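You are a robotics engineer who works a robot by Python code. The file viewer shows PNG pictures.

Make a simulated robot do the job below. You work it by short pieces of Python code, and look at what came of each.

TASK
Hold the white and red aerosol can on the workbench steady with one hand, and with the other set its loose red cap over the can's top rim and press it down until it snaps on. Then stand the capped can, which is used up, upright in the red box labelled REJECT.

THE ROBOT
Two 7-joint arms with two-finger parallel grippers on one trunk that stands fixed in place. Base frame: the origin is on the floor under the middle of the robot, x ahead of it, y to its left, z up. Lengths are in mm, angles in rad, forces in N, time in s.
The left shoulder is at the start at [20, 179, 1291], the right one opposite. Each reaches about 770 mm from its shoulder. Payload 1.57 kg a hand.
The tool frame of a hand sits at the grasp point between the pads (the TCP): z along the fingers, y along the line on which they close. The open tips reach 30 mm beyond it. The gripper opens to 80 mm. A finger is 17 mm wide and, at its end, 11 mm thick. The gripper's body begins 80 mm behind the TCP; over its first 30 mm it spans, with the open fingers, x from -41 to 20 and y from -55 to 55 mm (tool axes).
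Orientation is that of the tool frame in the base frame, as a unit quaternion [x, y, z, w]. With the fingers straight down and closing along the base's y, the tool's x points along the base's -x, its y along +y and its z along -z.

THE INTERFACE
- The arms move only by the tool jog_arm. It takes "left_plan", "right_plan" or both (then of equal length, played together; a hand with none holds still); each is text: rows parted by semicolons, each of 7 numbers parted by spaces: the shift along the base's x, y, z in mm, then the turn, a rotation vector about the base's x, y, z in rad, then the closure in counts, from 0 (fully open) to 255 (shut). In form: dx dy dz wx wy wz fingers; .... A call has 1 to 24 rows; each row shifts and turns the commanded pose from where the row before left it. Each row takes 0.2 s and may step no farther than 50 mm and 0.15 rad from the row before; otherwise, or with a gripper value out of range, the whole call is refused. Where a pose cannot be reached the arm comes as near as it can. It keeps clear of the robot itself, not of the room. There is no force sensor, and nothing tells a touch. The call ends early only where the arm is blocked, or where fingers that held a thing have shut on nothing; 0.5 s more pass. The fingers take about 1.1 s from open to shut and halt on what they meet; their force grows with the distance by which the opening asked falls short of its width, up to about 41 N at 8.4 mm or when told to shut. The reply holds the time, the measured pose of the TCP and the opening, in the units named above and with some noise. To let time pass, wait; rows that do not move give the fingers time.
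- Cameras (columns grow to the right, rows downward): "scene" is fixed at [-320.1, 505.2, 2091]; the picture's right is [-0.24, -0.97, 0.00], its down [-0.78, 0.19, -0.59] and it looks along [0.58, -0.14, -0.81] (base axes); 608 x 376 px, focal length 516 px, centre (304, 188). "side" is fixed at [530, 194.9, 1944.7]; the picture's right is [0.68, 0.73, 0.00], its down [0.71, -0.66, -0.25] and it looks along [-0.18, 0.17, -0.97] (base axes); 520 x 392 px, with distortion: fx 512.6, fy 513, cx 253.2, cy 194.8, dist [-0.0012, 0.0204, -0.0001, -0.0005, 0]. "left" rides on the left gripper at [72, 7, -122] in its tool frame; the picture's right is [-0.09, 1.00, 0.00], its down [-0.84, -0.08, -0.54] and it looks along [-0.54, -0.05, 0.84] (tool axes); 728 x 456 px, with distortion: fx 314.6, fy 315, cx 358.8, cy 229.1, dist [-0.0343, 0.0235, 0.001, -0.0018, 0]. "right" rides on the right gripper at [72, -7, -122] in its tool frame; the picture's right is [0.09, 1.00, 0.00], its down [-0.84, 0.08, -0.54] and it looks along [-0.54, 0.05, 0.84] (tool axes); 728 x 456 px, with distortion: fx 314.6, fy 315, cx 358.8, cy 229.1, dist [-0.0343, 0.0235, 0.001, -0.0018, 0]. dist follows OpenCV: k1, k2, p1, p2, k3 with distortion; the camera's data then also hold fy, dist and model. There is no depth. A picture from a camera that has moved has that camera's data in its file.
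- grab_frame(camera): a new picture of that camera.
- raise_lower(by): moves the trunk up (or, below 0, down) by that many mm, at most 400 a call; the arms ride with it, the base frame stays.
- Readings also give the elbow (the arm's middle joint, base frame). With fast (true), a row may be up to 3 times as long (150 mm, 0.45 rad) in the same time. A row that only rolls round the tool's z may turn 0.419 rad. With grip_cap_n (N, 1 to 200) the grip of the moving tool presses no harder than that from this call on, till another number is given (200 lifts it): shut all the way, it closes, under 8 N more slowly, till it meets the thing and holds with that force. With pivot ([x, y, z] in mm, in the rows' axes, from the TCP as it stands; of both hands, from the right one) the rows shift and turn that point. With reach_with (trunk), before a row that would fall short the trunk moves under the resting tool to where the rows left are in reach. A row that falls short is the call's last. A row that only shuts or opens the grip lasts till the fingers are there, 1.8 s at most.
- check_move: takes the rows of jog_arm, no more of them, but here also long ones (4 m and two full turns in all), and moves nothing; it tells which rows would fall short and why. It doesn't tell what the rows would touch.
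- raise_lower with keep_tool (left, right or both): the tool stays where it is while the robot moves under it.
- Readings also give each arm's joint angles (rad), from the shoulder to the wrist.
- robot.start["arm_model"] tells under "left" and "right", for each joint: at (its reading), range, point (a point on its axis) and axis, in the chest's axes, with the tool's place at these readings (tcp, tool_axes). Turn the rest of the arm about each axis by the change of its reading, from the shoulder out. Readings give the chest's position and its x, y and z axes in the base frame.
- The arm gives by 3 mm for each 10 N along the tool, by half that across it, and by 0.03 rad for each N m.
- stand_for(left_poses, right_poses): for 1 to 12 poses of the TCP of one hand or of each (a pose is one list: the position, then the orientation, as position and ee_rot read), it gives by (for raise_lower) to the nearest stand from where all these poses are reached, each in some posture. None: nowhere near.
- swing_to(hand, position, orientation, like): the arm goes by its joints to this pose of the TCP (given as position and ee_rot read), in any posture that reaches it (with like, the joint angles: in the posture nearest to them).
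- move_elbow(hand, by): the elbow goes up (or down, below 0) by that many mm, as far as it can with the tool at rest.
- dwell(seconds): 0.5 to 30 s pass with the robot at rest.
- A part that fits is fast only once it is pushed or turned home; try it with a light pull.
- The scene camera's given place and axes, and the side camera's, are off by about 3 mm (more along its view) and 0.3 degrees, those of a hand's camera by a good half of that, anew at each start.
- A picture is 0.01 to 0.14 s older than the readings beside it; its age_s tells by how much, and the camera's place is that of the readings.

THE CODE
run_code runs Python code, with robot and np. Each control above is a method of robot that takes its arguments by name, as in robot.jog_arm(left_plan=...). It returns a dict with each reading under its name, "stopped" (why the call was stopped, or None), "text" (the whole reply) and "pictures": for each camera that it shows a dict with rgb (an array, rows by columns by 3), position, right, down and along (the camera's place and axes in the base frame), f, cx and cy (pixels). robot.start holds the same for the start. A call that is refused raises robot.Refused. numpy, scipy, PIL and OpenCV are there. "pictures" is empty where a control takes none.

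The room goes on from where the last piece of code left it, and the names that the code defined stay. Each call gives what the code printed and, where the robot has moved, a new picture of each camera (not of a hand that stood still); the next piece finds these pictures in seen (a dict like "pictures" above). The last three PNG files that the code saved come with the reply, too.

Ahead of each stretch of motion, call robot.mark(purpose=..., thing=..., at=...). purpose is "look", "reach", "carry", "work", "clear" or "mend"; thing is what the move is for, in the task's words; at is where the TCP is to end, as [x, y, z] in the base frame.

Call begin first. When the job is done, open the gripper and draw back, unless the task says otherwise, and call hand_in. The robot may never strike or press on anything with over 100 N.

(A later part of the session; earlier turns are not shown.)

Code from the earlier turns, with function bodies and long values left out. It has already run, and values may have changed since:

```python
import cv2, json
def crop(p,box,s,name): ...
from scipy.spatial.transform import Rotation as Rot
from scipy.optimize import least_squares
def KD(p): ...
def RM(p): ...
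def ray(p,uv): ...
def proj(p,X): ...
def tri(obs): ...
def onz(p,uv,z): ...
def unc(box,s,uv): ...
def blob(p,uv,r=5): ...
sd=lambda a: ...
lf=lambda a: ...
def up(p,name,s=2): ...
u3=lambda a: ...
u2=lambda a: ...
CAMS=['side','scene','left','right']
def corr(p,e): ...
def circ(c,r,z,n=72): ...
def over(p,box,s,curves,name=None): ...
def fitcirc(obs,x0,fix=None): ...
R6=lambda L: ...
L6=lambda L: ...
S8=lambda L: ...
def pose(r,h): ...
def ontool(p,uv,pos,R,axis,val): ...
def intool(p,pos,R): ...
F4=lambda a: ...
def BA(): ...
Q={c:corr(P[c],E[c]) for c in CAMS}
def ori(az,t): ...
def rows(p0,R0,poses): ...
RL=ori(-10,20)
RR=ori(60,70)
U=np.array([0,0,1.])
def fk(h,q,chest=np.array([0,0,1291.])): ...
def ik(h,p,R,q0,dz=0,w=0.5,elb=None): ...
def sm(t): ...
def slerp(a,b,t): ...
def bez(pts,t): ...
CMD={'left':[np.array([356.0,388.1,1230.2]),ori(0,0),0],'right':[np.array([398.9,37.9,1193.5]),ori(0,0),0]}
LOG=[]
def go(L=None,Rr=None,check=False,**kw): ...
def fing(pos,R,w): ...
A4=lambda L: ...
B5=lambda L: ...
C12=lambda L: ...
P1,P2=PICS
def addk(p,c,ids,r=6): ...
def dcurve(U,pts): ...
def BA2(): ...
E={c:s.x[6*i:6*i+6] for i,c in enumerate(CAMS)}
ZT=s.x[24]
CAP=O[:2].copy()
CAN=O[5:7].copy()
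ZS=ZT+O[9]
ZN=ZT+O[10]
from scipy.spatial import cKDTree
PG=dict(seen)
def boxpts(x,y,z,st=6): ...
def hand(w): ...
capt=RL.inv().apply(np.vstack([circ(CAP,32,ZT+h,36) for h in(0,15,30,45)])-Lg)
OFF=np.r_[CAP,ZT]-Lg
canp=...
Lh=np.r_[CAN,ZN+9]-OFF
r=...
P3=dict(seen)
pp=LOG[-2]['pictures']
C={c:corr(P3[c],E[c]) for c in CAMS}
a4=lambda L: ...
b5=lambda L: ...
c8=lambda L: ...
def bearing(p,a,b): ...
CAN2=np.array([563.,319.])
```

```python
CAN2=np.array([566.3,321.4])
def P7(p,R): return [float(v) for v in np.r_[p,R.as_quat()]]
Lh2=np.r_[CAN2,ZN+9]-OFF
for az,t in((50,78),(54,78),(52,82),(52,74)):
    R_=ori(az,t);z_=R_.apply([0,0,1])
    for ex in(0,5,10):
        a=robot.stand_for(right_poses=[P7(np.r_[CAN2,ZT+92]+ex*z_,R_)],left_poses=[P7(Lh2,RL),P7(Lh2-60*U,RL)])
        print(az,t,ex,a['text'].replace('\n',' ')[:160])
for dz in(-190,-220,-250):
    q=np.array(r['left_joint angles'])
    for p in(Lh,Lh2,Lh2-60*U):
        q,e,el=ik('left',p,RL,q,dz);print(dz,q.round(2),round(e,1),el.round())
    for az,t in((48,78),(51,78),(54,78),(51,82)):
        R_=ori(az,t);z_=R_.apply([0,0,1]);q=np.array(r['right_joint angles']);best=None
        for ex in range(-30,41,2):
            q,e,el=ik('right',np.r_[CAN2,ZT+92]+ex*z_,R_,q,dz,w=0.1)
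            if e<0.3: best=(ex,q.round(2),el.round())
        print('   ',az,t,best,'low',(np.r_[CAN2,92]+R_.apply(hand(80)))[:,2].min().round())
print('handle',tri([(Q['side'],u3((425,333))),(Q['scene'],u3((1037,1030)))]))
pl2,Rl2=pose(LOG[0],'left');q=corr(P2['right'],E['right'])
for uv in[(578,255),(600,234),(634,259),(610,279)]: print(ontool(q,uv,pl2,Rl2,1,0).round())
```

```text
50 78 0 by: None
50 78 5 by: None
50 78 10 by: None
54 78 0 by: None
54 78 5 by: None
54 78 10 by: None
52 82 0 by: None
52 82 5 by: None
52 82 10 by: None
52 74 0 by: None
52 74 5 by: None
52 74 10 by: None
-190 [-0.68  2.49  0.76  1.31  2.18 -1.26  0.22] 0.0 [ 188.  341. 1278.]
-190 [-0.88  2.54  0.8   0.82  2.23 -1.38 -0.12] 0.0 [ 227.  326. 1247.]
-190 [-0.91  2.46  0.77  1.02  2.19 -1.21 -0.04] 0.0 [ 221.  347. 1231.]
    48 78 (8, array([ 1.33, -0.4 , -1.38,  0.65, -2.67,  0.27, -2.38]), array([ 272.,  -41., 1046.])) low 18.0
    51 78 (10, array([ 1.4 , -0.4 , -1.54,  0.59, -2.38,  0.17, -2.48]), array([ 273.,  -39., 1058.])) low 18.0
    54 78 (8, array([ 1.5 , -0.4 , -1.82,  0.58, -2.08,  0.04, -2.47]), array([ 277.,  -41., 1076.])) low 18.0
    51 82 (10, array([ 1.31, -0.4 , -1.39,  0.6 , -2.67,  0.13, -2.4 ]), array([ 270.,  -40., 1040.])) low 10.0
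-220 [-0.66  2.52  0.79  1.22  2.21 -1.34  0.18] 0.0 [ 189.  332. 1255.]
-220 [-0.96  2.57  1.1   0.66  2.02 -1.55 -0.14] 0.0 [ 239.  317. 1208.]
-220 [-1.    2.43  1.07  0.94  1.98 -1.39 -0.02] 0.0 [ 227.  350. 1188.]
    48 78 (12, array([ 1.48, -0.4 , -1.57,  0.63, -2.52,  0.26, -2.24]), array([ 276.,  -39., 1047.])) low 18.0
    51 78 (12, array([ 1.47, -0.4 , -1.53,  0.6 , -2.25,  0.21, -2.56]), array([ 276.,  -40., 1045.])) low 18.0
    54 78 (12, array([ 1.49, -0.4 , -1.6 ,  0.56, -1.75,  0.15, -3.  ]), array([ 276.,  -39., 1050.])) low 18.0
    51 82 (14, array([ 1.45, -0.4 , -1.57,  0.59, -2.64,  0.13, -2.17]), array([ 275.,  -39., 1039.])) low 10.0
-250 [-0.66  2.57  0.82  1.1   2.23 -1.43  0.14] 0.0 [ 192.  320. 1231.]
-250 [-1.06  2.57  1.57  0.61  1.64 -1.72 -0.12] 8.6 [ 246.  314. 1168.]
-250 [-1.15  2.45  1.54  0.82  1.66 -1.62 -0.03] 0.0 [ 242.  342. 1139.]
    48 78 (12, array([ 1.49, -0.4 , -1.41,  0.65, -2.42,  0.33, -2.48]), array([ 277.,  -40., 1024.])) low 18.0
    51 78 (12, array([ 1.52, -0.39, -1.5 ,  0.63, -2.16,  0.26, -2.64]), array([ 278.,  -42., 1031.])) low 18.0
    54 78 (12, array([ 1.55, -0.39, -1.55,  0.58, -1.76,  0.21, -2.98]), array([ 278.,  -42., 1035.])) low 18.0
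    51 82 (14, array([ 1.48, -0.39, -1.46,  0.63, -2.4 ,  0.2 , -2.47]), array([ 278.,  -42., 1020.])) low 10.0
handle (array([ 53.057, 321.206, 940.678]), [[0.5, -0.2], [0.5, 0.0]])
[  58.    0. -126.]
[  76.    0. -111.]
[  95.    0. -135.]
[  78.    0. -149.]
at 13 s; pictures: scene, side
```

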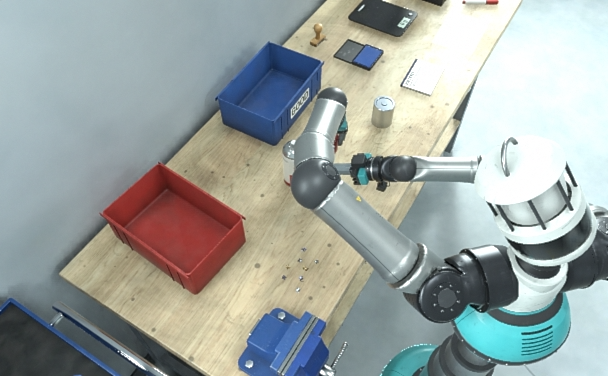

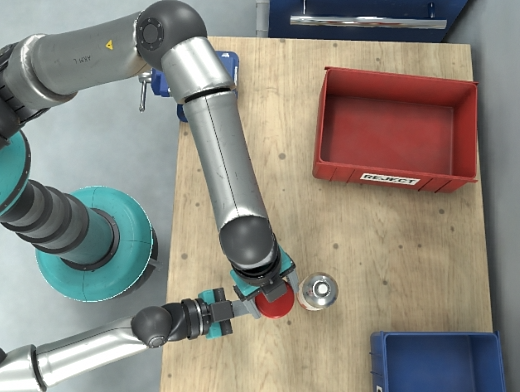

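```python
for az,t in((52,78),(58,76)):
    R_=ori(az,t);z_=R_.apply([0,0,1])
    for ex in(-40,-30,-20,-10,0,5):
        a=robot.stand_for(right_poses=[P7(np.r_[CAN2,ZT+92]+ex*z_,R_)])
        print(az,t,ex,a['text'].replace('\n',' ')[:160])
    go(None,[(np.r_[CAN2,ZT+92]+ex*z_,R_,0) for ex in(-70,-50,-40,-30,-20,-10,0)],check=True)
    go(None,[(np.r_[CAN2,ZT+92]+ex*z_+130*U,R_,0) for ex in(-250,-70,-50,-40,-30,-20,-10,0,5)],check=True)
    n=9;go([(Lh+[-100,200,100],RL,255)]*n,[(np.r_[CAN2,ZT+92]+ex*z_+130*U,R_,0) for ex in(-150,-70,-50,-40,-30,-20,-10,0,5)],check=True)
```

```text
52 78 -40 by: -100.0
52 78 -30 by: -100.0
52 78 -20 by: -100.0
52 78 -10 by: None
52 78 0 by: None
52 78 5 by: None
right hand would fall short: row 6, 7 (row 6: joint 2 at its end (1 is at the shoulder); short by 5.0 mm and 0.0 rad; the last pose is in reach with the trunk moved by -50.0 mm; with reach_with the robot looks for a place from which the rows are in reach)
right hand would fall short: row 8, 9 (row 8: the arm would meet the other arm; short by 7.0 mm and 0.0 rad; the last pose is in reach with the trunk moved by 50.0 mm; with reach_with the robot looks for a place from which the rows are in reach)
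every row is in reach
58 76 -40 by: -100.0
58 76 -30 by: -100.0
58 76 -20 by: -100.0
58 76 -10 by: None
58 76 0 by: None
58 76 5 by: None
right hand would fall short: row 6, 7 (row 6: joint 2 at its end (1 is at the shoulder); short by 8.0 mm and 0.0 rad; the last pose is in reach with the trunk moved by -200.0 mm; with reach_with the robot looks for a place from which the rows are in reach)
right hand would fall short: row 8, 9 (row 8: the arm would meet the other arm; short by 5.0 mm and 0.0 rad; no clear posture reaches the last pose from here; with reach_with the robot looks for a place from which the rows are in reach)
every row is in reach
at 13 s; pictures: scene, side
```

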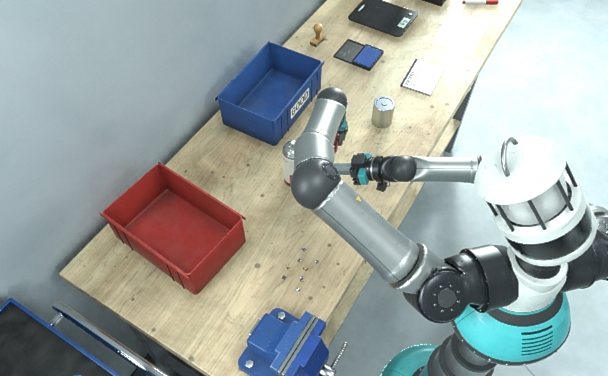

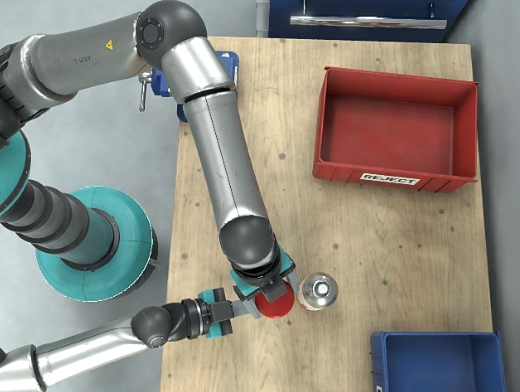

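```python
RR2=ori(52,78);zR2=RR2.apply([0,0,1]);hR2=np.array([np.cos(np.radians(52)),np.sin(np.radians(52)),0])
Rg2=np.r_[CAN2,ZT+90]+5*zR2
robot.mark(purpose='mend',thing='white and red aerosol can',at=Rg2.round().tolist())
r=robot.raise_lower(by=-130,keep_tool='both');print(r['text'],r['stopped'])
for h in CMD:
    p,R=pose(r,h);print(h,(p-CMD[h][0]).round(1),(R*CMD[h][1].inv()).as_rotvec().round(4))
```

```text
t: 15.5
left_position: [516.8, 248.3, 1107.1]
left_ee_rot: [0.084, 0.981, -0.014, 0.174]
left_grip_width: 64.1
left_joint angles: [-0.668, 2.501, 0.763, 1.281, 2.196, -1.286, 0.204]
left_elbow: [186.2, 336.8, 1274.0]
right_position: [514.8, 239.2, 984.0]
right_ee_rot: [-0.407, 0.711, 0.286, 0.497]
right_grip_width: 0.1
right_joint angles: [1.503, 0.101, -1.599, 1.379, -2.269, 0.379, -2.454]
right_elbow: [312.0, -179.4, 1067.2]
trunk travel left (down, up): [-144.0, 426.0]
chest position: [-0.0, 0.8, 1091.5]
chest axes: [[1.0, 0.0, 0.0001], [0.0, 1.0, 0.0], [-0.0001, 0.0, 1.0]] None
left [ 1.  -0.1 -0.1] [ 0.001 -0.002  0.004]
right [-0.6 -0.2 -0.1] [ 0.001  0.002 -0.006]
at 16 s; pictures: scene, side
```

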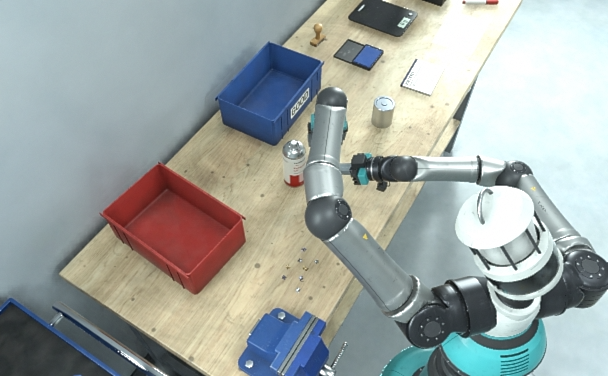

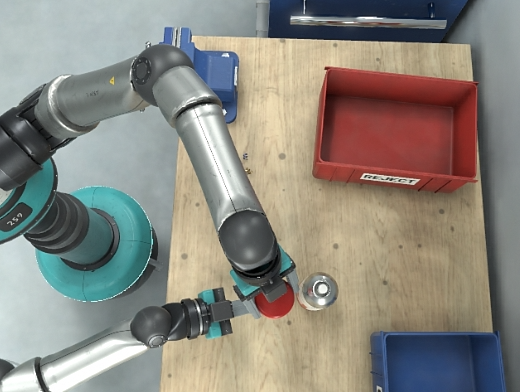

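```python
N=19;l=CMD['left'][0];r_=CMD['right'][0]
Lt=Lh2-[1.0,0.3,0]
L=[(bez([l,l+[10,15,9],Lt+[-10,-15,9],Lt],sm((k+1)/9)),RL,255) for k in range(N)]
A_=Rg2-88*hR2
Rr=[(r_+(A_-r_)*sm((k+1)/6)+88*hR2*sm((k-4)/14),slerp(RR,RR2,sm((k+1)/6)),0) for k in range(N)]
canp2=canp+np.r_[CAN2-CAN,0]
for a,b in zip(L,Rr):
    A=a[0]+a[1].apply(np.vstack([hand(64),capt]));B=b[0]+b[1].apply(hand(80))
    print(a[0].round(),b[0].round(),'hh %.0f  L-can %.0f  R-can %.1f  shut %.0f Rlow %.0f'%(cKDTree(A).query(B)[0].min(),cKDTree(A).query(canp2)[0].min(),cKDTree(B).query(canp2)[0].min(),cKDTree(b[0]+b[1].apply(hand(0))).query(canp2)[0].min(),B[:,2].min()-ZT))
t=go(L+[(Lt-d*U,RL,255) for d in(20,40,60)],Rr+[Rr[-1]]*3,check=True)
if 'every row' in t:
    robot.mark(purpose='mend',thing='white and red aerosol can',at=Rg2.round().tolist())
    r=go(L,Rr)
```

```text
[ 517.  250. 1108.] [515. 241. 984.] hh 41  L-can 38  R-can 42.7  shut 33 Rlow 27
[ 520.  255. 1110.] [515. 244. 985.] hh 47  L-can 35  R-can 40.9  shut 30 Rlow 25
[ 526.  265. 1112.] [515. 248. 986.] hh 57  L-can 30  R-can 38.7  shut 27 Rlow 21
[ 534.  278. 1114.] [515. 252. 987.] hh 71  L-can 20  R-can 36.4  shut 24 Rlow 18
[ 543.  292. 1114.] [515. 255. 988.] hh 84  L-can 16  R-can 34.7  shut 21 Rlow 16
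[ 550.  306. 1112.] [516. 257. 988.] hh 85  L-can 15  R-can 33.1  shut 19 Rlow 15
[ 556.  315. 1110.] [518. 260. 988.] hh 85  L-can 19  R-can 30.3  shut 16 Rlow 15
[ 560.  320. 1108.] [522. 264. 988.] hh 83  L-can 23  R-can 26.2  shut 10 Rlow 15
[ 561.  322. 1107.] [526. 270. 988.] hh 81  L-can 25  R-can 21.4  shut 4 Rlow 15
[ 561.  322. 1107.] [531. 276. 988.] hh 79  L-can 25  R-can 16.4  shut 2 Rlow 15
[ 561.  322. 1107.] [536. 283. 988.] hh 77  L-can 25  R-can 12.2  shut 2 Rlow 15
[ 561.  322. 1107.] [542. 291. 988.] hh 74  L-can 25  R-can 9.4  shut 1 Rlow 15
[ 561.  322. 1107.] [548. 298. 988.] hh 66  L-can 25  R-can 8.7  shut 2 Rlow 15
[ 561.  322. 1107.] [554. 305. 988.] hh 58  L-can 25  R-can 8.8  shut 2 Rlow 15
[ 561.  322. 1107.] [559. 312. 988.] hh 51  L-can 25  R-can 8.5  shut 1 Rlow 15
[ 561.  322. 1107.] [563. 317. 988.] hh 46  L-can 25  R-can 8.6  shut 1 Rlow 15
[ 561.  322. 1107.] [566. 321. 988.] hh 42  L-can 25  R-can 8.7  shut 1 Rlow 15
[ 561.  322. 1107.] [569. 324. 988.] hh 40  L-can 25  R-can 8.9  shut 1 Rlow 15
[ 561.  322. 1107.] [569. 325. 988.] hh 39  L-can 25  R-can 8.7  shut 1 Rlow 15
every row is in reach
t: 19.6
left_position: [560.2, 322.0, 1107.1]
left_ee_rot: [0.083, 0.981, -0.015, 0.174]
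left_grip_width: 64.1
left_joint angles: [-0.892, 2.548, 0.866, 0.784, 2.192, -1.426, -0.12]
left_elbow: [228.3, 322.6, 1236.0]
right_position: [567.8, 324.8, 987.8]
right_ee_rot: [-0.341, 0.698, 0.276, 0.567]
right_grip_width: 80.1
right_joint angles: [1.433, -0.351, -1.578, 0.677, -2.433, 0.182, -2.375]
right_elbow: [277.9, -54.2, 1055.4]
left joints allow a turn about the tool's z of: [2.793, -3.142]
right joints allow a turn about the tool's z of: [6.109, -1.396]
trunk travel left (down, up): [-144.0, 426.0]
chest position: [0.3, -0.3, 1090.6]
chest axes: [[1.0, 0.0, 0.0], [0.0, 1.0, 0.0], [0.0, 0.0, 1.0]]
stopped None
left meas-cmd [-0.4  0.1 -0.1] [-0.001 -0.002  0.006]
right meas-cmd [-1.5 -0.5 -0.6] [ 0.001 -0.003  0.   ]
at 20 s; pictures: scene, right, left, side
```

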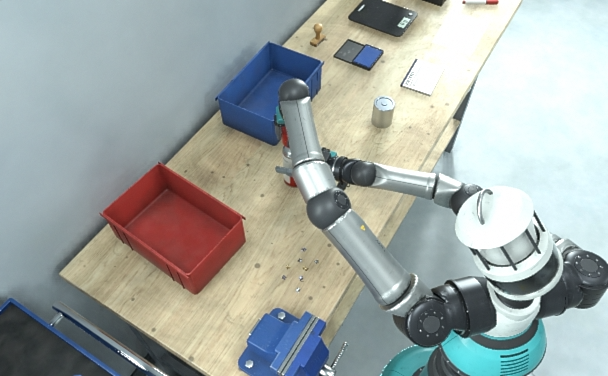

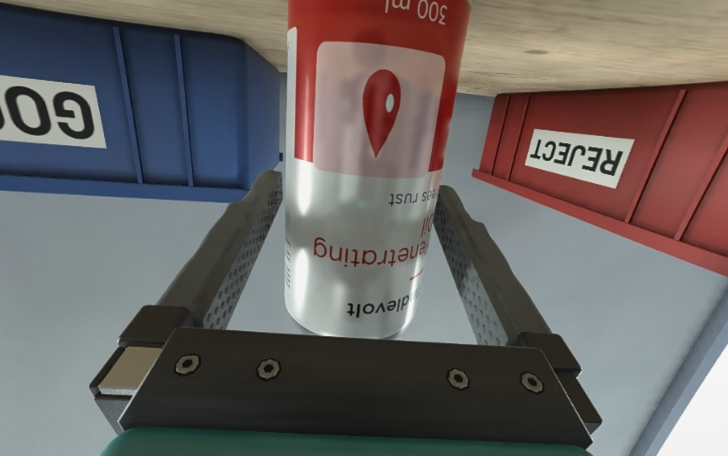

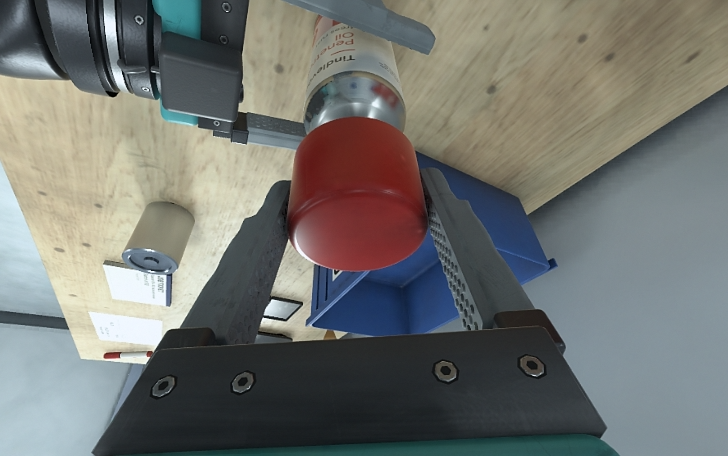

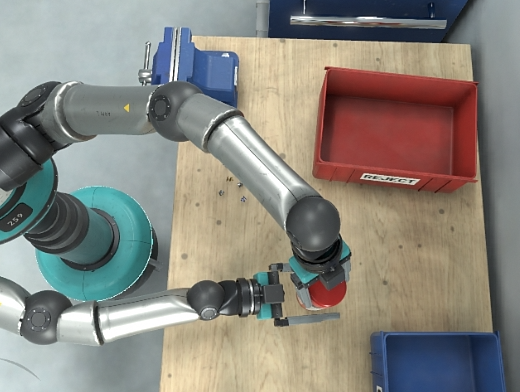

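```python
P4=dict(seen);C={c:corr(P4[c],E[c]) for c in CAMS}
pr,Rr_=pose(r,'right');pl,Rl=pose(r,'left')
def cancur(c): return [circ(c,31.5,z) for z in(ZT+20,ZT+55,ZT+90,ZS+1)]
over(C['right'],(230,0,520,350),3,cancur(CAN2)+fing(pr,Rr_,80),'a.png')
over(C['left'],(250,0,470,200),5,cancur(CAN2)[2:]+fing(pr,Rr_,80)+[circ(pl+OFF,32,(pl+OFF)[2])],'b.png');
```

```text
at 20 s; pictures: a.png, b.png
```

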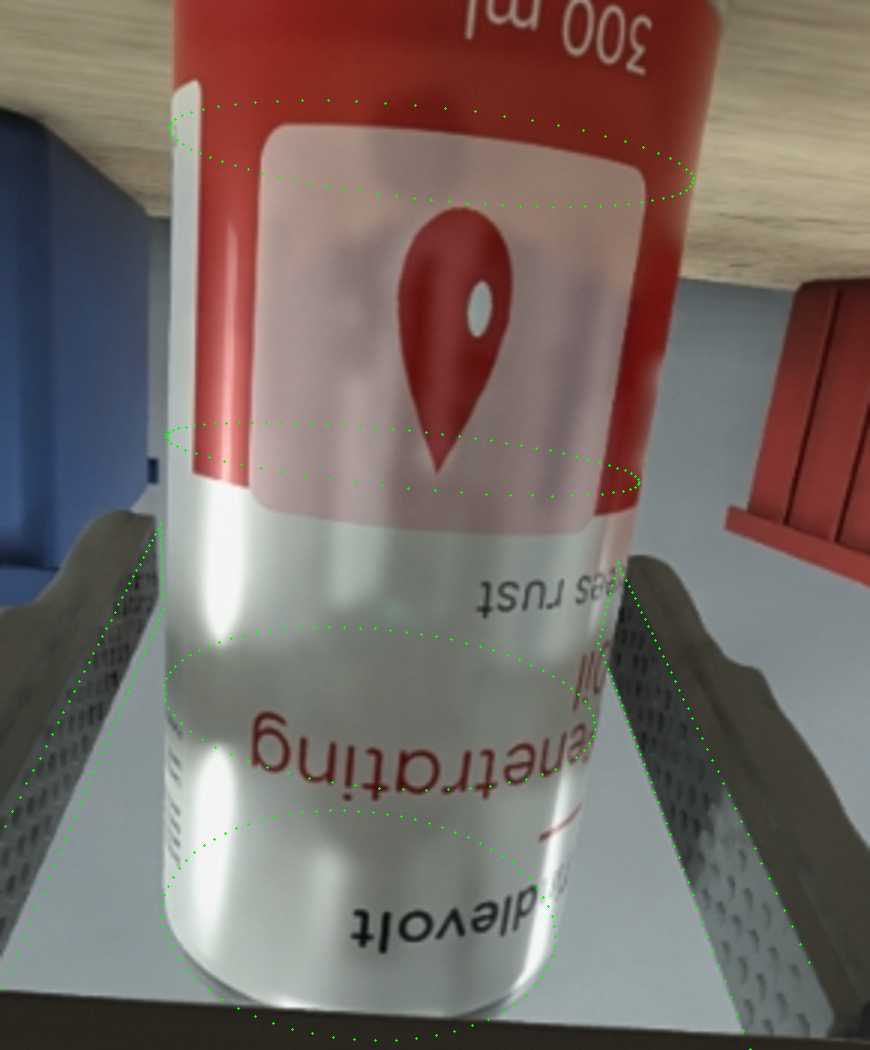

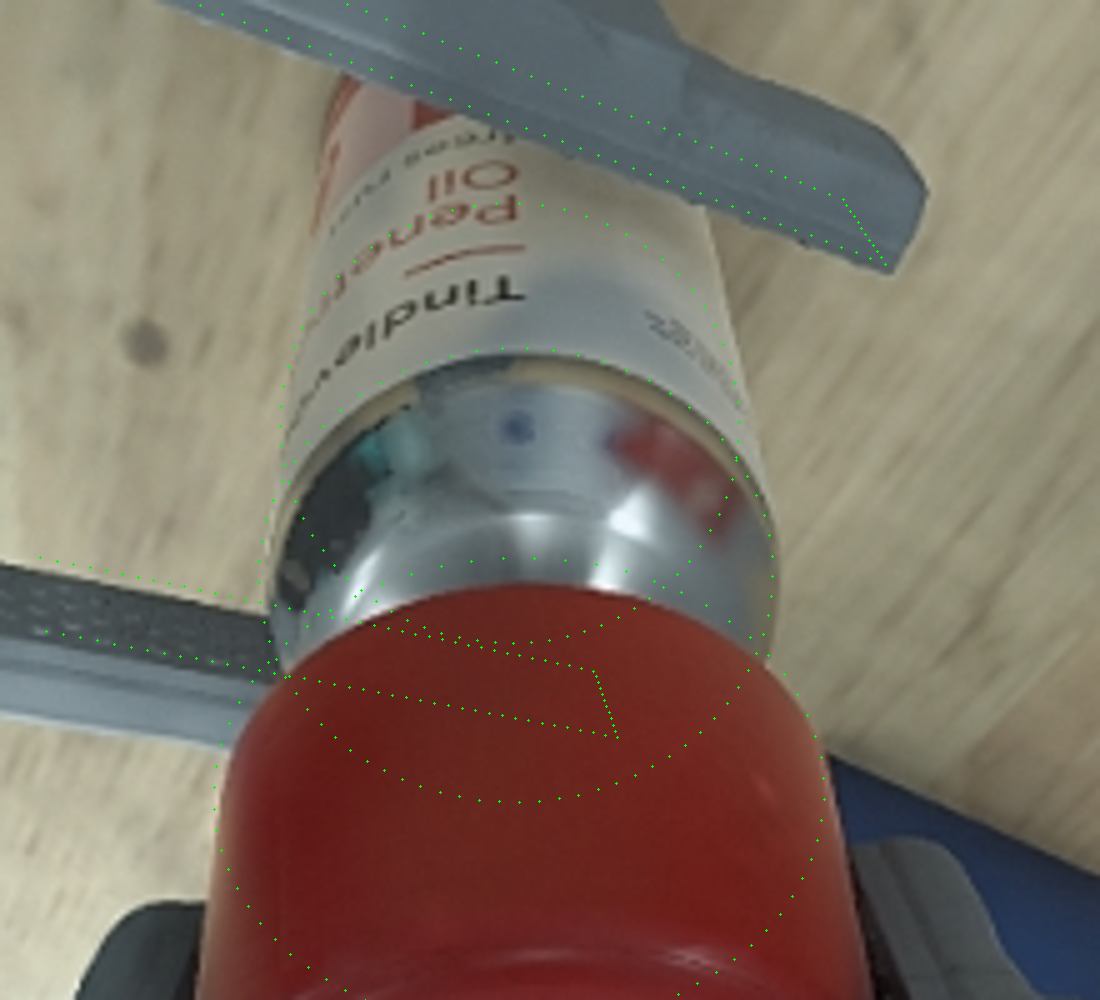

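```python
robot.mark(purpose='reach',thing='white and red aerosol can',at=Rg2.round().tolist())
r=go(None,[(Rg2,RR2,70)],grip_cap_n=7)
```

```text
t: 21.4
left_position: [560.2, 322.1, 1107.1]
left_ee_rot: [0.083, 0.981, -0.015, 0.174]
left_grip_width: 64.1
left_joint angles: [-0.892, 2.548, 0.866, 0.784, 2.192, -1.426, -0.12]
left_elbow: [228.3, 322.6, 1236.0]
right_position: [567.8, 324.9, 987.9]
right_ee_rot: [-0.341, 0.698, 0.275, 0.566]
right_grip_width: 65.9
right_joint angles: [1.433, -0.353, -1.578, 0.675, -2.433, 0.182, -2.375]
right_elbow: [277.9, -54.2, 1055.4]
right joints allow a turn about the tool's z of: [6.109, -1.396]
trunk travel left (down, up): [-144.0, 426.0]
chest position: [0.3, -0.3, 1090.6]
chest axes: [[1.0, 0.0, 0.0], [0.0, 1.0, 0.0], [0.0, 0.0, 1.0]]
stopped None
left meas-cmd [-0.4  0.2 -0.1] [-0.001 -0.002  0.006]
right meas-cmd [-1.5 -0.4 -0.5] [-0.001 -0.002 -0.   ]
at 21 s; pictures: scene, right, side
```

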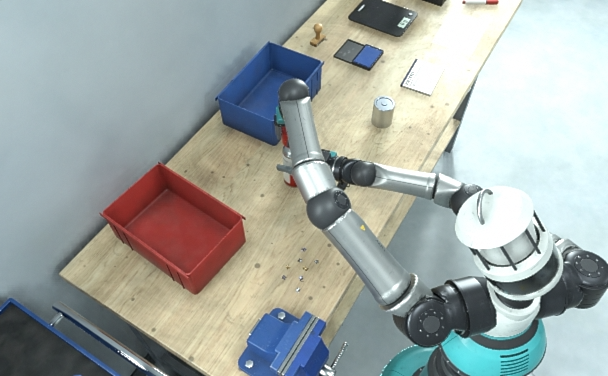

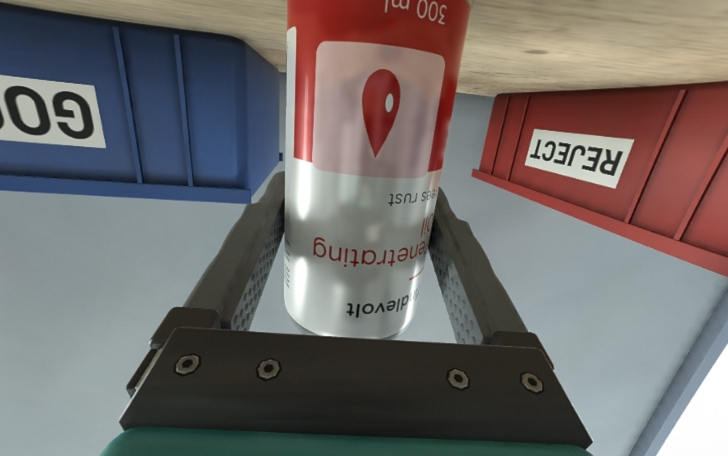

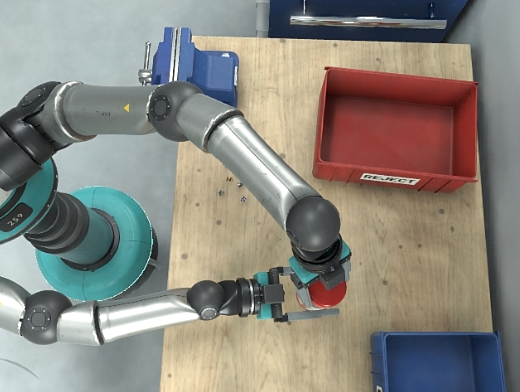

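```python
P5=dict(seen);P5['left']=robot.grab_frame(camera='left')['pictures']['left']
r=go(None,[(Rg2,RR2,70)]*2,grip_cap_n=16)
P6={c:robot.grab_frame(camera=c)['pictures'][c] for c in('left','right')}
def shift(a,b,box):
    g=lambda p:p['rgb'][box[1]:box[3],box[0]:box[2]].astype(np.float32).mean(2)
    A,B=g(a),g(b);w=cv2.createHanningWindow(A.shape[::-1],cv2.CV_32F)
    M=np.eye(2,3,dtype=np.float32);M[:,2]=cv2.phaseCorrelate(A.copy(),B.copy(),w)[0]
    try: _,M=cv2.findTransformECC(A,B,M,cv2.MOTION_TRANSLATION)
    except Exception as e: print('ecc fail')
    return M[:,2].round(2)
print(shift(P4['left'],P5['left'],(315,45,375,72)),shift(P5['left'],P6['left'],(315,45,375,72)),shift(P4['right'],P5['right'],(310,225,420,325)),shift(P5['right'],P6['right'],(310,225,420,325)))
pr,Rr_=pose(r,'right');pl,Rl=pose(r,'left')
C={c:corr(P6[c],E[c]) for c in P6}
over(C['left'],(250,0,470,200),5,[],'b.png');over(C['right'],(230,130,520,350),4,[],'a.png');
```

```text
t: 22.2
left_position: [560.2, 322.1, 1107.1]
left_ee_rot: [0.083, 0.981, -0.015, 0.174]
left_grip_width: 64.1
left_joint angles: [-0.892, 2.548, 0.866, 0.784, 2.192, -1.426, -0.12]
left_elbow: [228.3, 322.6, 1236.0]
right_position: [567.8, 324.9, 987.9]
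right_ee_rot: [-0.34, 0.698, 0.275, 0.567]
right_grip_width: 65.9
right_joint angles: [1.433, -0.353, -1.578, 0.675, -2.433, 0.182, -2.375]
right_elbow: [277.9, -54.2, 1055.4]
right joints allow a turn about the tool's z of: [6.109, -1.396]
trunk travel left (down, up): [-144.0, 426.0]
chest position: [0.3, -0.3, 1090.6]
chest axes: [[1.0, 0.0, 0.0], [0.0, 1.0, 0.0], [0.0, 0.0, 1.0]]
stopped None
left meas-cmd [-0.4  0.2 -0.1] [-0.001 -0.002  0.006]
right meas-cmd [-1.5 -0.4 -0.5] [ 0.001 -0.003 -0.002]
ecc fail
[-12.9  -33.05] [-0.01  0.04] [-0.5   0.27] [ 0.02 -0.02]
at 22 s; pictures: scene, side, b.png, a.png
```

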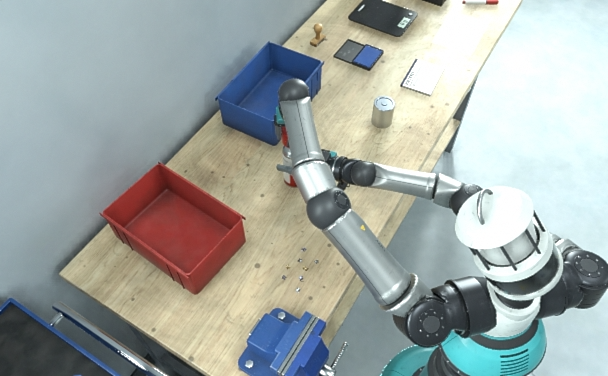

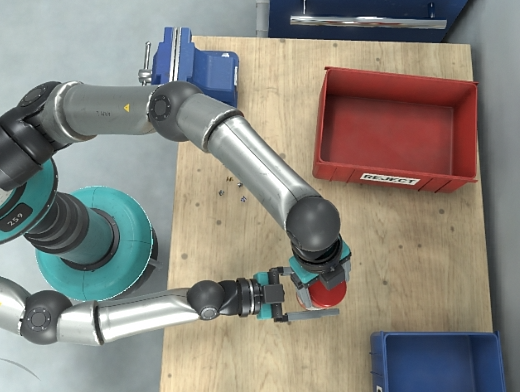

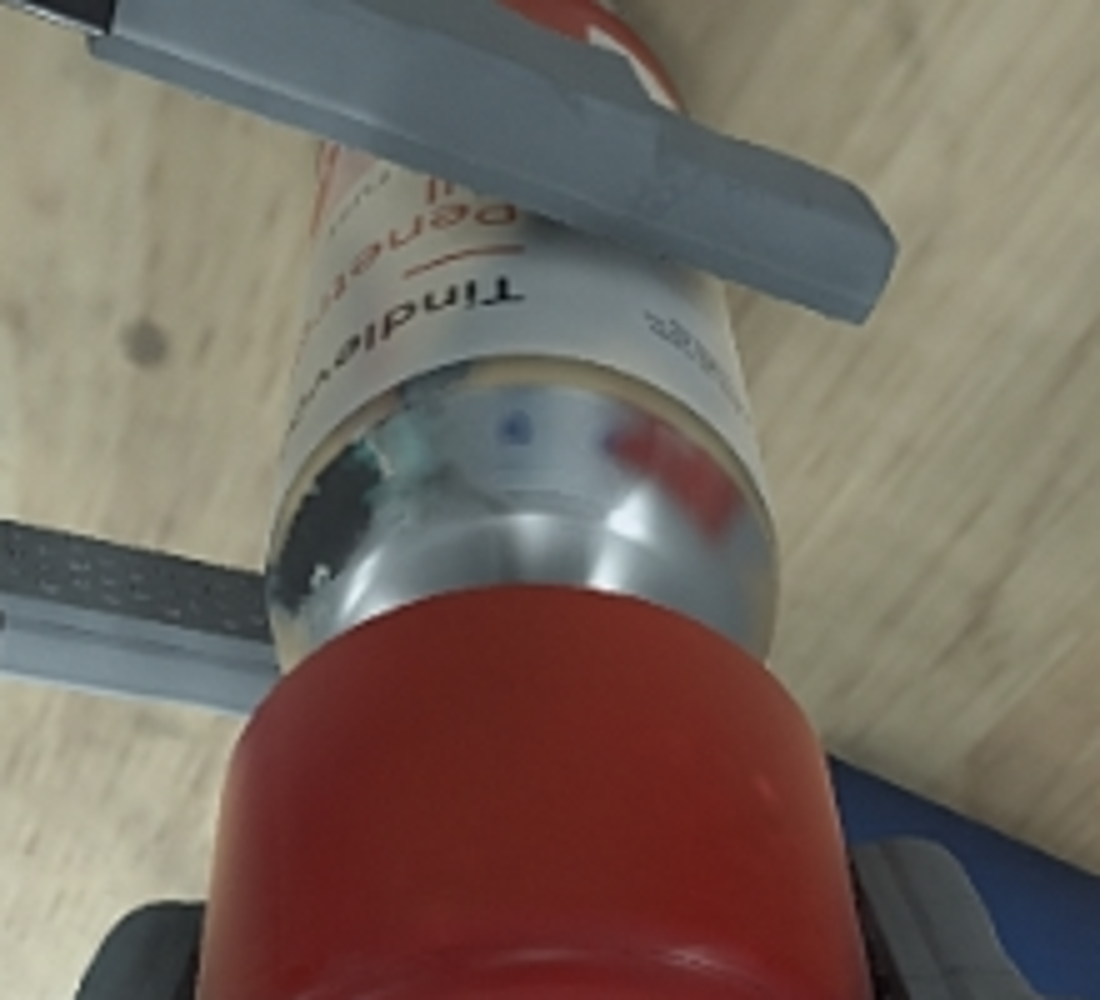

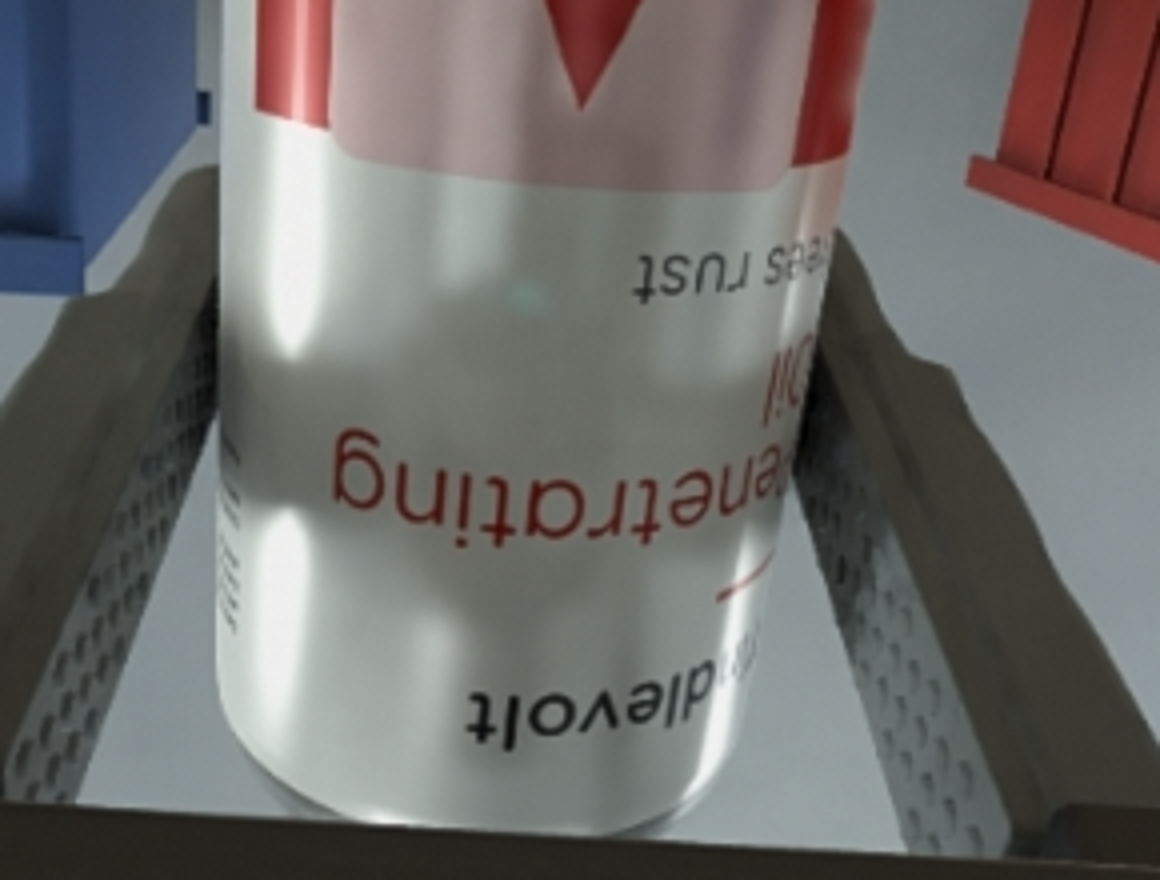

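```python
from scipy.ndimage import map_coordinates, gaussian_filter
def redness(p):
    a=p['rgb'].astype(float);return (a[...,0]-a[...,1])/(a[...,0]+a[...,1]+20)
def edge_along(img,uv,n,L=6):
    t=np.arange(-L,L+.01,.1);v=map_coordinates(img,[uv[1]+n[1]*t,uv[0]+n[0]*t],order=3,mode='nearest');g=np.abs(np.gradient(v));i=g.argmax()
    w=np.clip(g-0.5*g[i],0,None)*(np.abs(t-t[i])<1.5);return np.array(uv)+np.array(n)*(w*t).sum()/w.sum()
def capmodel(c,tilt,r0,r1,H,fil=2.5):
    R=Rot.from_rotvec([tilt[0],tilt[1],0])
    prof=[(r0,0),(r1,H-fil)]+[(r1-fil+fil*np.cos(a),H-fil+fil*np.sin(a)) for a in np.radians([30,60,90])]
    return np.array(c)+R.apply(np.vstack([circ((0,0),a,b,120) for a,b in prof]))
def hull(p,X):
    U=proj(p,X);i=cv2.convexHull(U.astype(np.float32),returnPoints=False)[:,0];return U[np.r_[i,i[0]]]
def findedges(p,X,ok,img=None,L=6):
    Hh=hull(p,X);d=np.r_[0,np.cumsum(np.hypot(*np.diff(Hh,axis=0).T))];s=np.linspace(0,d[-1],70,endpoint=False)
    f=lambda s:np.c_[np.interp(s%d[-1],d,Hh[:,0]),np.interp(s%d[-1],d,Hh[:,1])]
    pts=f(s);tg=f(s+1)-f(s-1);tg/=np.hypot(*tg.T)[:,None]
    if img is None: img=gaussian_filter(p['rgb'][...,1].astype(float),0.6)
    return np.array([edge_along(img,u,(t[1],-t[0]),L) for u,t in zip(pts,tg) if ok(u)])
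# cap on the table, untouched (P2 left + right), gives its shape
V=[]
for pic,c,ok in((P2['left'],'left',lambda u:not(u[0]>383 and u[1]>165)),(P2['right'],'right',lambda u:u[1]>3 and not(450<u[0]<484 and u[1]>55)),(P1['right'],'right',lambda u:True),(P1['left'],'left',lambda u:True)):
    q=corr(pic,E[c]);V.append((q,findedges(q,capmodel([*CAP,ZT],(0,0),32,31.8,45),ok,L=4)))
f=lambda x:np.concatenate([dcurve(hull(q,capmodel(x[:3],(0,0),*x[3:6])),e) for q,e in V])
s=least_squares(f,[*CAP,ZT,32,31.8,45],loss='soft_l1',f_scale=.5,diff_step=1e-5);print('shape',s.x,np.abs(s.fun).mean());SH=s.x[3:6]
# cap in hand
for nm,pic,rd in(('grasp',PG['left'],LOG[1]),('P3',P3['left'],LOG[3]),('now',P6['left'],r)):
    q=corr(pic,E['left']);p_=pose(rd,'left')[0];c0=p_+OFF+[1,0,1.2]
    e=findedges(q,capmodel(c0,(0,0),*SH),lambda u:u[1]<165 or (u[1]>248 and u[0]<(392 if nm=='grasp' else 355 if nm=='P3' else 310)))
    s=least_squares(lambda x:dcurve(hull(q,capmodel(x,(0,0),*SH)),e),c0,loss='soft_l1',f_scale=.5,diff_step=1e-5);print(nm,s.x,s.x-p_,np.abs(s.fun).mean())
    s=least_squares(lambda x:dcurve(hull(q,capmodel(x[:3],x[3:]-1,*SH)),e),np.r_[c0,1,1],loss='soft_l1',f_scale=.5,diff_step=1e-5);print('   tilt',s.x[:3]-p_,s.x[3:]-1,np.abs(s.fun).mean())
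q=corr(P3['side'],E['side']);p_=pose(LOG[3],'left')[0]
x,e=fitcirc([(q,c8([(519,400),(560,495),(620,538),(690,549),(770,516),(836,390),(810,300),(535,455)]))],[520,248,32,0],p_[2]+6);print('side',x,x[:2]-p_[:2],e)
q=corr(PG['right'],E['right']);p_=pose(LOG[1],'left')[0]
e=findedges(q,capmodel([*CAP,ZT],(0,0),*SH),lambda u:u[1]>3 and not(465<u[0]<518),L=4)
print('right at grasp',dcurve(hull(q,capmodel([*CAP,ZT],(0,0),*SH)),e).round(1));print('before',dcurve(hull(V[1][0],capmodel([*CAP,ZT],(0,0),*SH)),V[1][1]).round(1))
l5=lambda L:[unc((250,0),5,a) for a in L]
print('can',fitcirc([(C['left'],l5([(525,352),(430,369),(340,430),(285,510),(267,590),(620,370),(705,428),(762,510),(779,590)]))],[566,321,31.5,0],ZS+1.5))
print('can R',[bearing(C['right'],*[edge_along(gaussian_filter(P6['right']['rgb'][...,1].astype(float),.6),u,(1,0),3) for u in pr_]) for pr_ in(((287,20),(467,30)),((286,100),(455,92)),((285,290),(420,290)))])
```

```text
shape [424.42  212.125 898.293  31.661  31.343  46.049] 0.4681476724562835
grasp [425.675 211.608 898.335] [  6.075  -0.392 -37.465] 0.3889847339066709
   tilt [  5.402  -0.265 -37.064] [0.002 0.027] 0.3321892380624382
P3 [ 522.777  248.078 1069.267] [  5.977  -1.622 -37.833] 0.6396921977156751
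   tilt [  4.541  -1.309 -36.979] [0.02 0.05] 0.4779237077231238
now [ 567.433  321.396 1068.944] [  7.233  -0.704 -38.156] 0.8134110879713581
   tilt [  5.741  -0.276 -39.001] [0.04  0.106] 0.45097579251459524
side [522.376 247.192  31.489   0.   ] [ 5.576 -2.508] [ 0.   0.   0.2  0.2 -0.4  0.1  0.  -0.2]
right at grasp [-1.1 -0.9 -0.9 -0.9 -0.9 -1.  -0.9 -0.7 -0.7 -0.7 -0.7 -0.6  0.9  0.3  0.3  0.4  0.6  0.8  1.   0.9 -0.1 -0.3 -0.3 -0.3 -0.5 -0.4 -0.4 -0.3 -0.3 -0.1  0.2
  0.4 -0. ]
before [-1.2 -1.2 -1.1 -1.1 -1.2 -1.2 -1.1 -1.  -0.8 -0.8 -0.8 -0.7  1.  -0.1  0.3  0.2  0.1  0.1  0.2  0.   0.1  0.5  0.9  1.1  0.9  0.1  0.   0.1 -0.1 -0.   0.
 -0.   0.   0.1  0.4  0.5  0.5]
can (array([566.651, 322.143,  31.105,   0.   ]), array([ 0.4,  0.3, -0.4, -0.3,  0.2,  0.2, -0.5, -0.3,  0.3]))
can R [array([566.411, 321.845]), array([566.2  , 321.603]), array([567.017, 321.98 ])]
at 22 s; pictures: none, as the robot has not moved
```

```python
l=CMD['left'][0];tgt=l+[0.7,0.6,-39]
robot.mark(purpose='carry',thing='red cap',at=tgt.round().tolist())
r=go([(bez([l,tgt],sm((k+1)/6)),RL,255) for k in range(6)])
def look(tag=None):
    p={c:robot.grab_frame(camera=c)['pictures'][c] for c in('left','right')}
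    over(p['left'],(250,40,470,280),5,[],'b.png');over(p['right'],(260,260,450,350),7,[],'a.png');return p
P7_=look()
```

```text
t: 23.9
left_position: [561.3, 322.9, 1067.7]
left_ee_rot: [0.083, 0.981, -0.015, 0.174]
left_grip_width: 64.1
left_joint angles: [-0.911, 2.484, 0.845, 0.93, 2.162, -1.316, -0.065]
left_elbow: [223.1, 338.5, 1227.9]
right_position: [567.8, 324.9, 987.9]
right_ee_rot: [-0.34, 0.698, 0.275, 0.567]
right_grip_width: 65.8
right_joint angles: [1.435, -0.353, -1.58, 0.675, -2.431, 0.182, -2.375]
right_elbow: [277.9, -54.2, 1055.4]
left joints allow a turn about the tool's z of: [2.967, -3.142]
trunk travel left (down, up): [-144.0, 426.0]
chest position: [0.3, -0.3, 1090.6]
chest axes: [[1.0, 0.0, 0.0], [0.0, 1.0, 0.0], [0.0, 0.0, 1.0]]
stopped None
left meas-cmd [ 0.   0.4 -0.5] [-0.001 -0.002  0.006]
right meas-cmd [-1.5 -0.4 -0.5] [ 0.001 -0.003 -0.002]
at 24 s; pictures: scene, left, side, b.png, a.png
```

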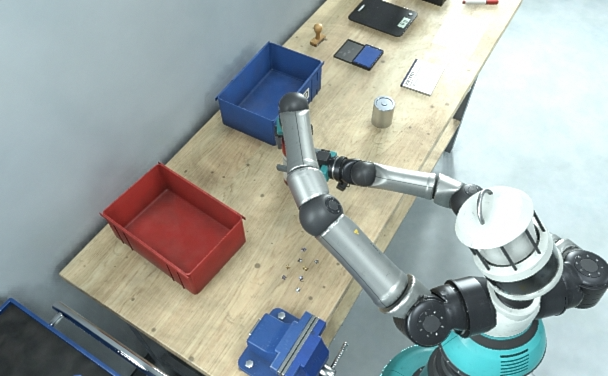

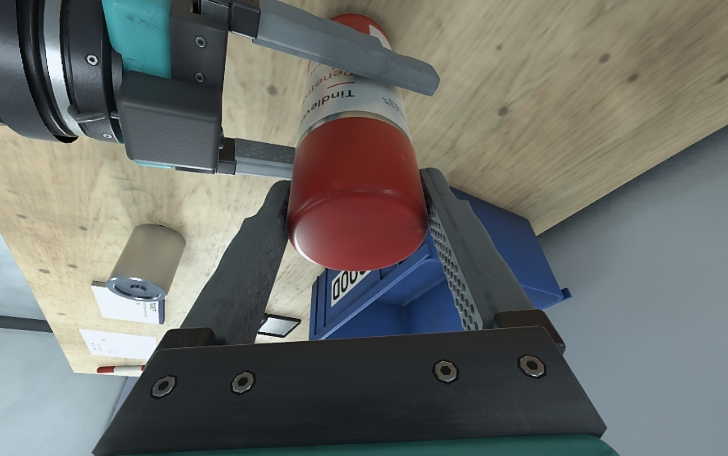

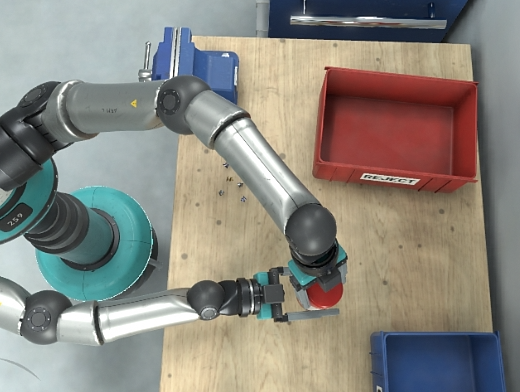

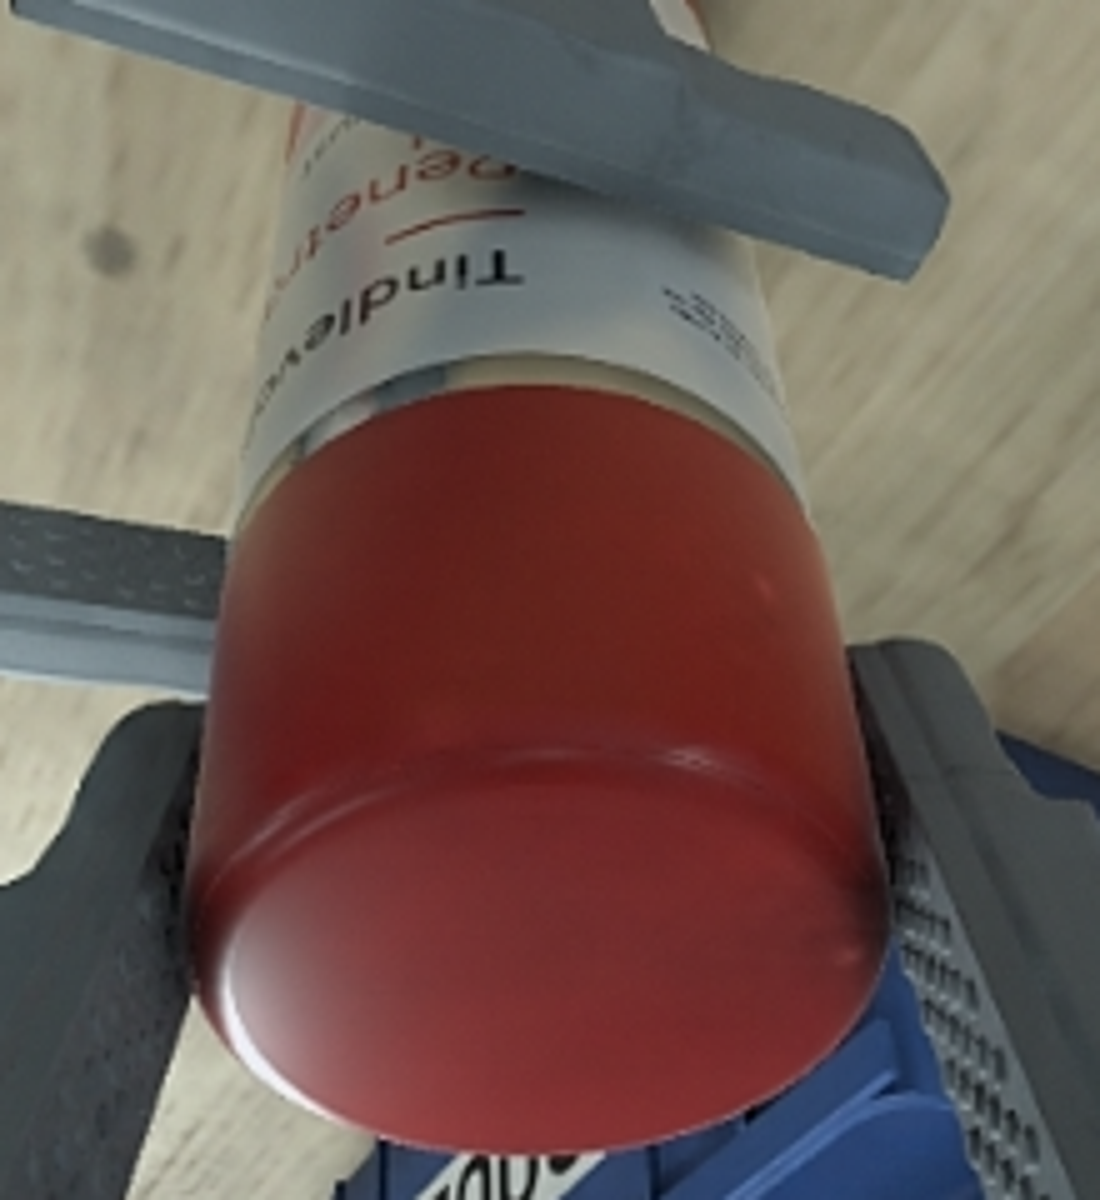

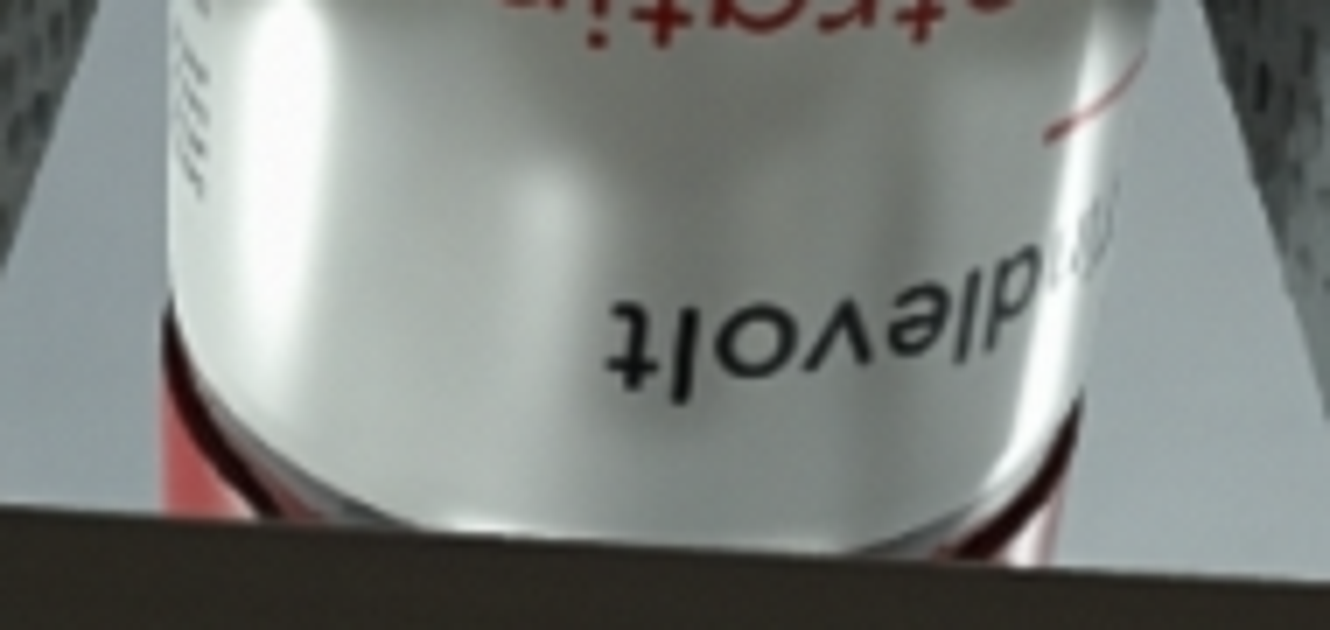

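```python
hL=np.array([np.cos(np.radians(-10)),np.sin(np.radians(-10)),0])
L0=CMD['left'][0].copy()
def pz(d,c=5): return (L0-d*U+hL*0.15*max(0,d-c),RL,255)
robot.mark(purpose='work',thing='red cap',at=(L0-6*U).round().tolist())
r=go([pz(d) for d in(2,4,6,8,10,11)])
P8=look()
print('can in right',shift(P7_['right'],P8['right'],(310,225,420,320)),'can in left',shift(P7_['left'],P8['left'],(315,82,365,103)))
def capedges(p):
    g=gaussian_filter(redness(p),.6);return edge_along(g,(355,117),(0,1),12)[1].round(1),edge_along(g,(352,270),(0,1),12)[1].round(1)
print(capedges(P7_['left']),capedges(P8['left']))
```

```text
t: 25.2
left_position: [562.0, 321.4, 1066.0]
left_ee_rot: [0.085, 0.981, -0.016, 0.175]
left_grip_width: 64.1
left_joint angles: [-0.911, 2.478, 0.843, 0.942, 2.157, -1.306, -0.058]
left_elbow: [225.2, 343.2, 1225.3]
right_position: [567.8, 324.7, 987.9]
right_ee_rot: [-0.34, 0.698, 0.275, 0.568]
right_grip_width: 65.8
right_joint angles: [1.435, -0.356, -1.585, 0.667, -2.424, 0.176, -2.377]
right_elbow: [282.6, -53.1, 1053.9]
left joints allow a turn about the tool's z of: [2.967, -3.142]
trunk travel left (down, up): [-144.0, 426.0]
chest position: [-0.3, -0.0, 1090.0]
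chest axes: [[1.0, 0.0, 0.0009], [0.0, 1.0, 0.0002], [-0.0009, -0.0002, 1.0]]
stopped None
left meas-cmd [-0.2 -1.   8.8] [-0.002 -0.004  0.001]
right meas-cmd [-1.5 -0.6 -0.5] [ 0.001 -0.004 -0.003]
can in right [-0.   -0.01] can in left [0.79 1.68]
(np.float64(116.5), np.float64(270.4)) (np.float64(116.5), np.float64(270.4))
at 25 s; pictures: scene, side, b.png, a.png
```

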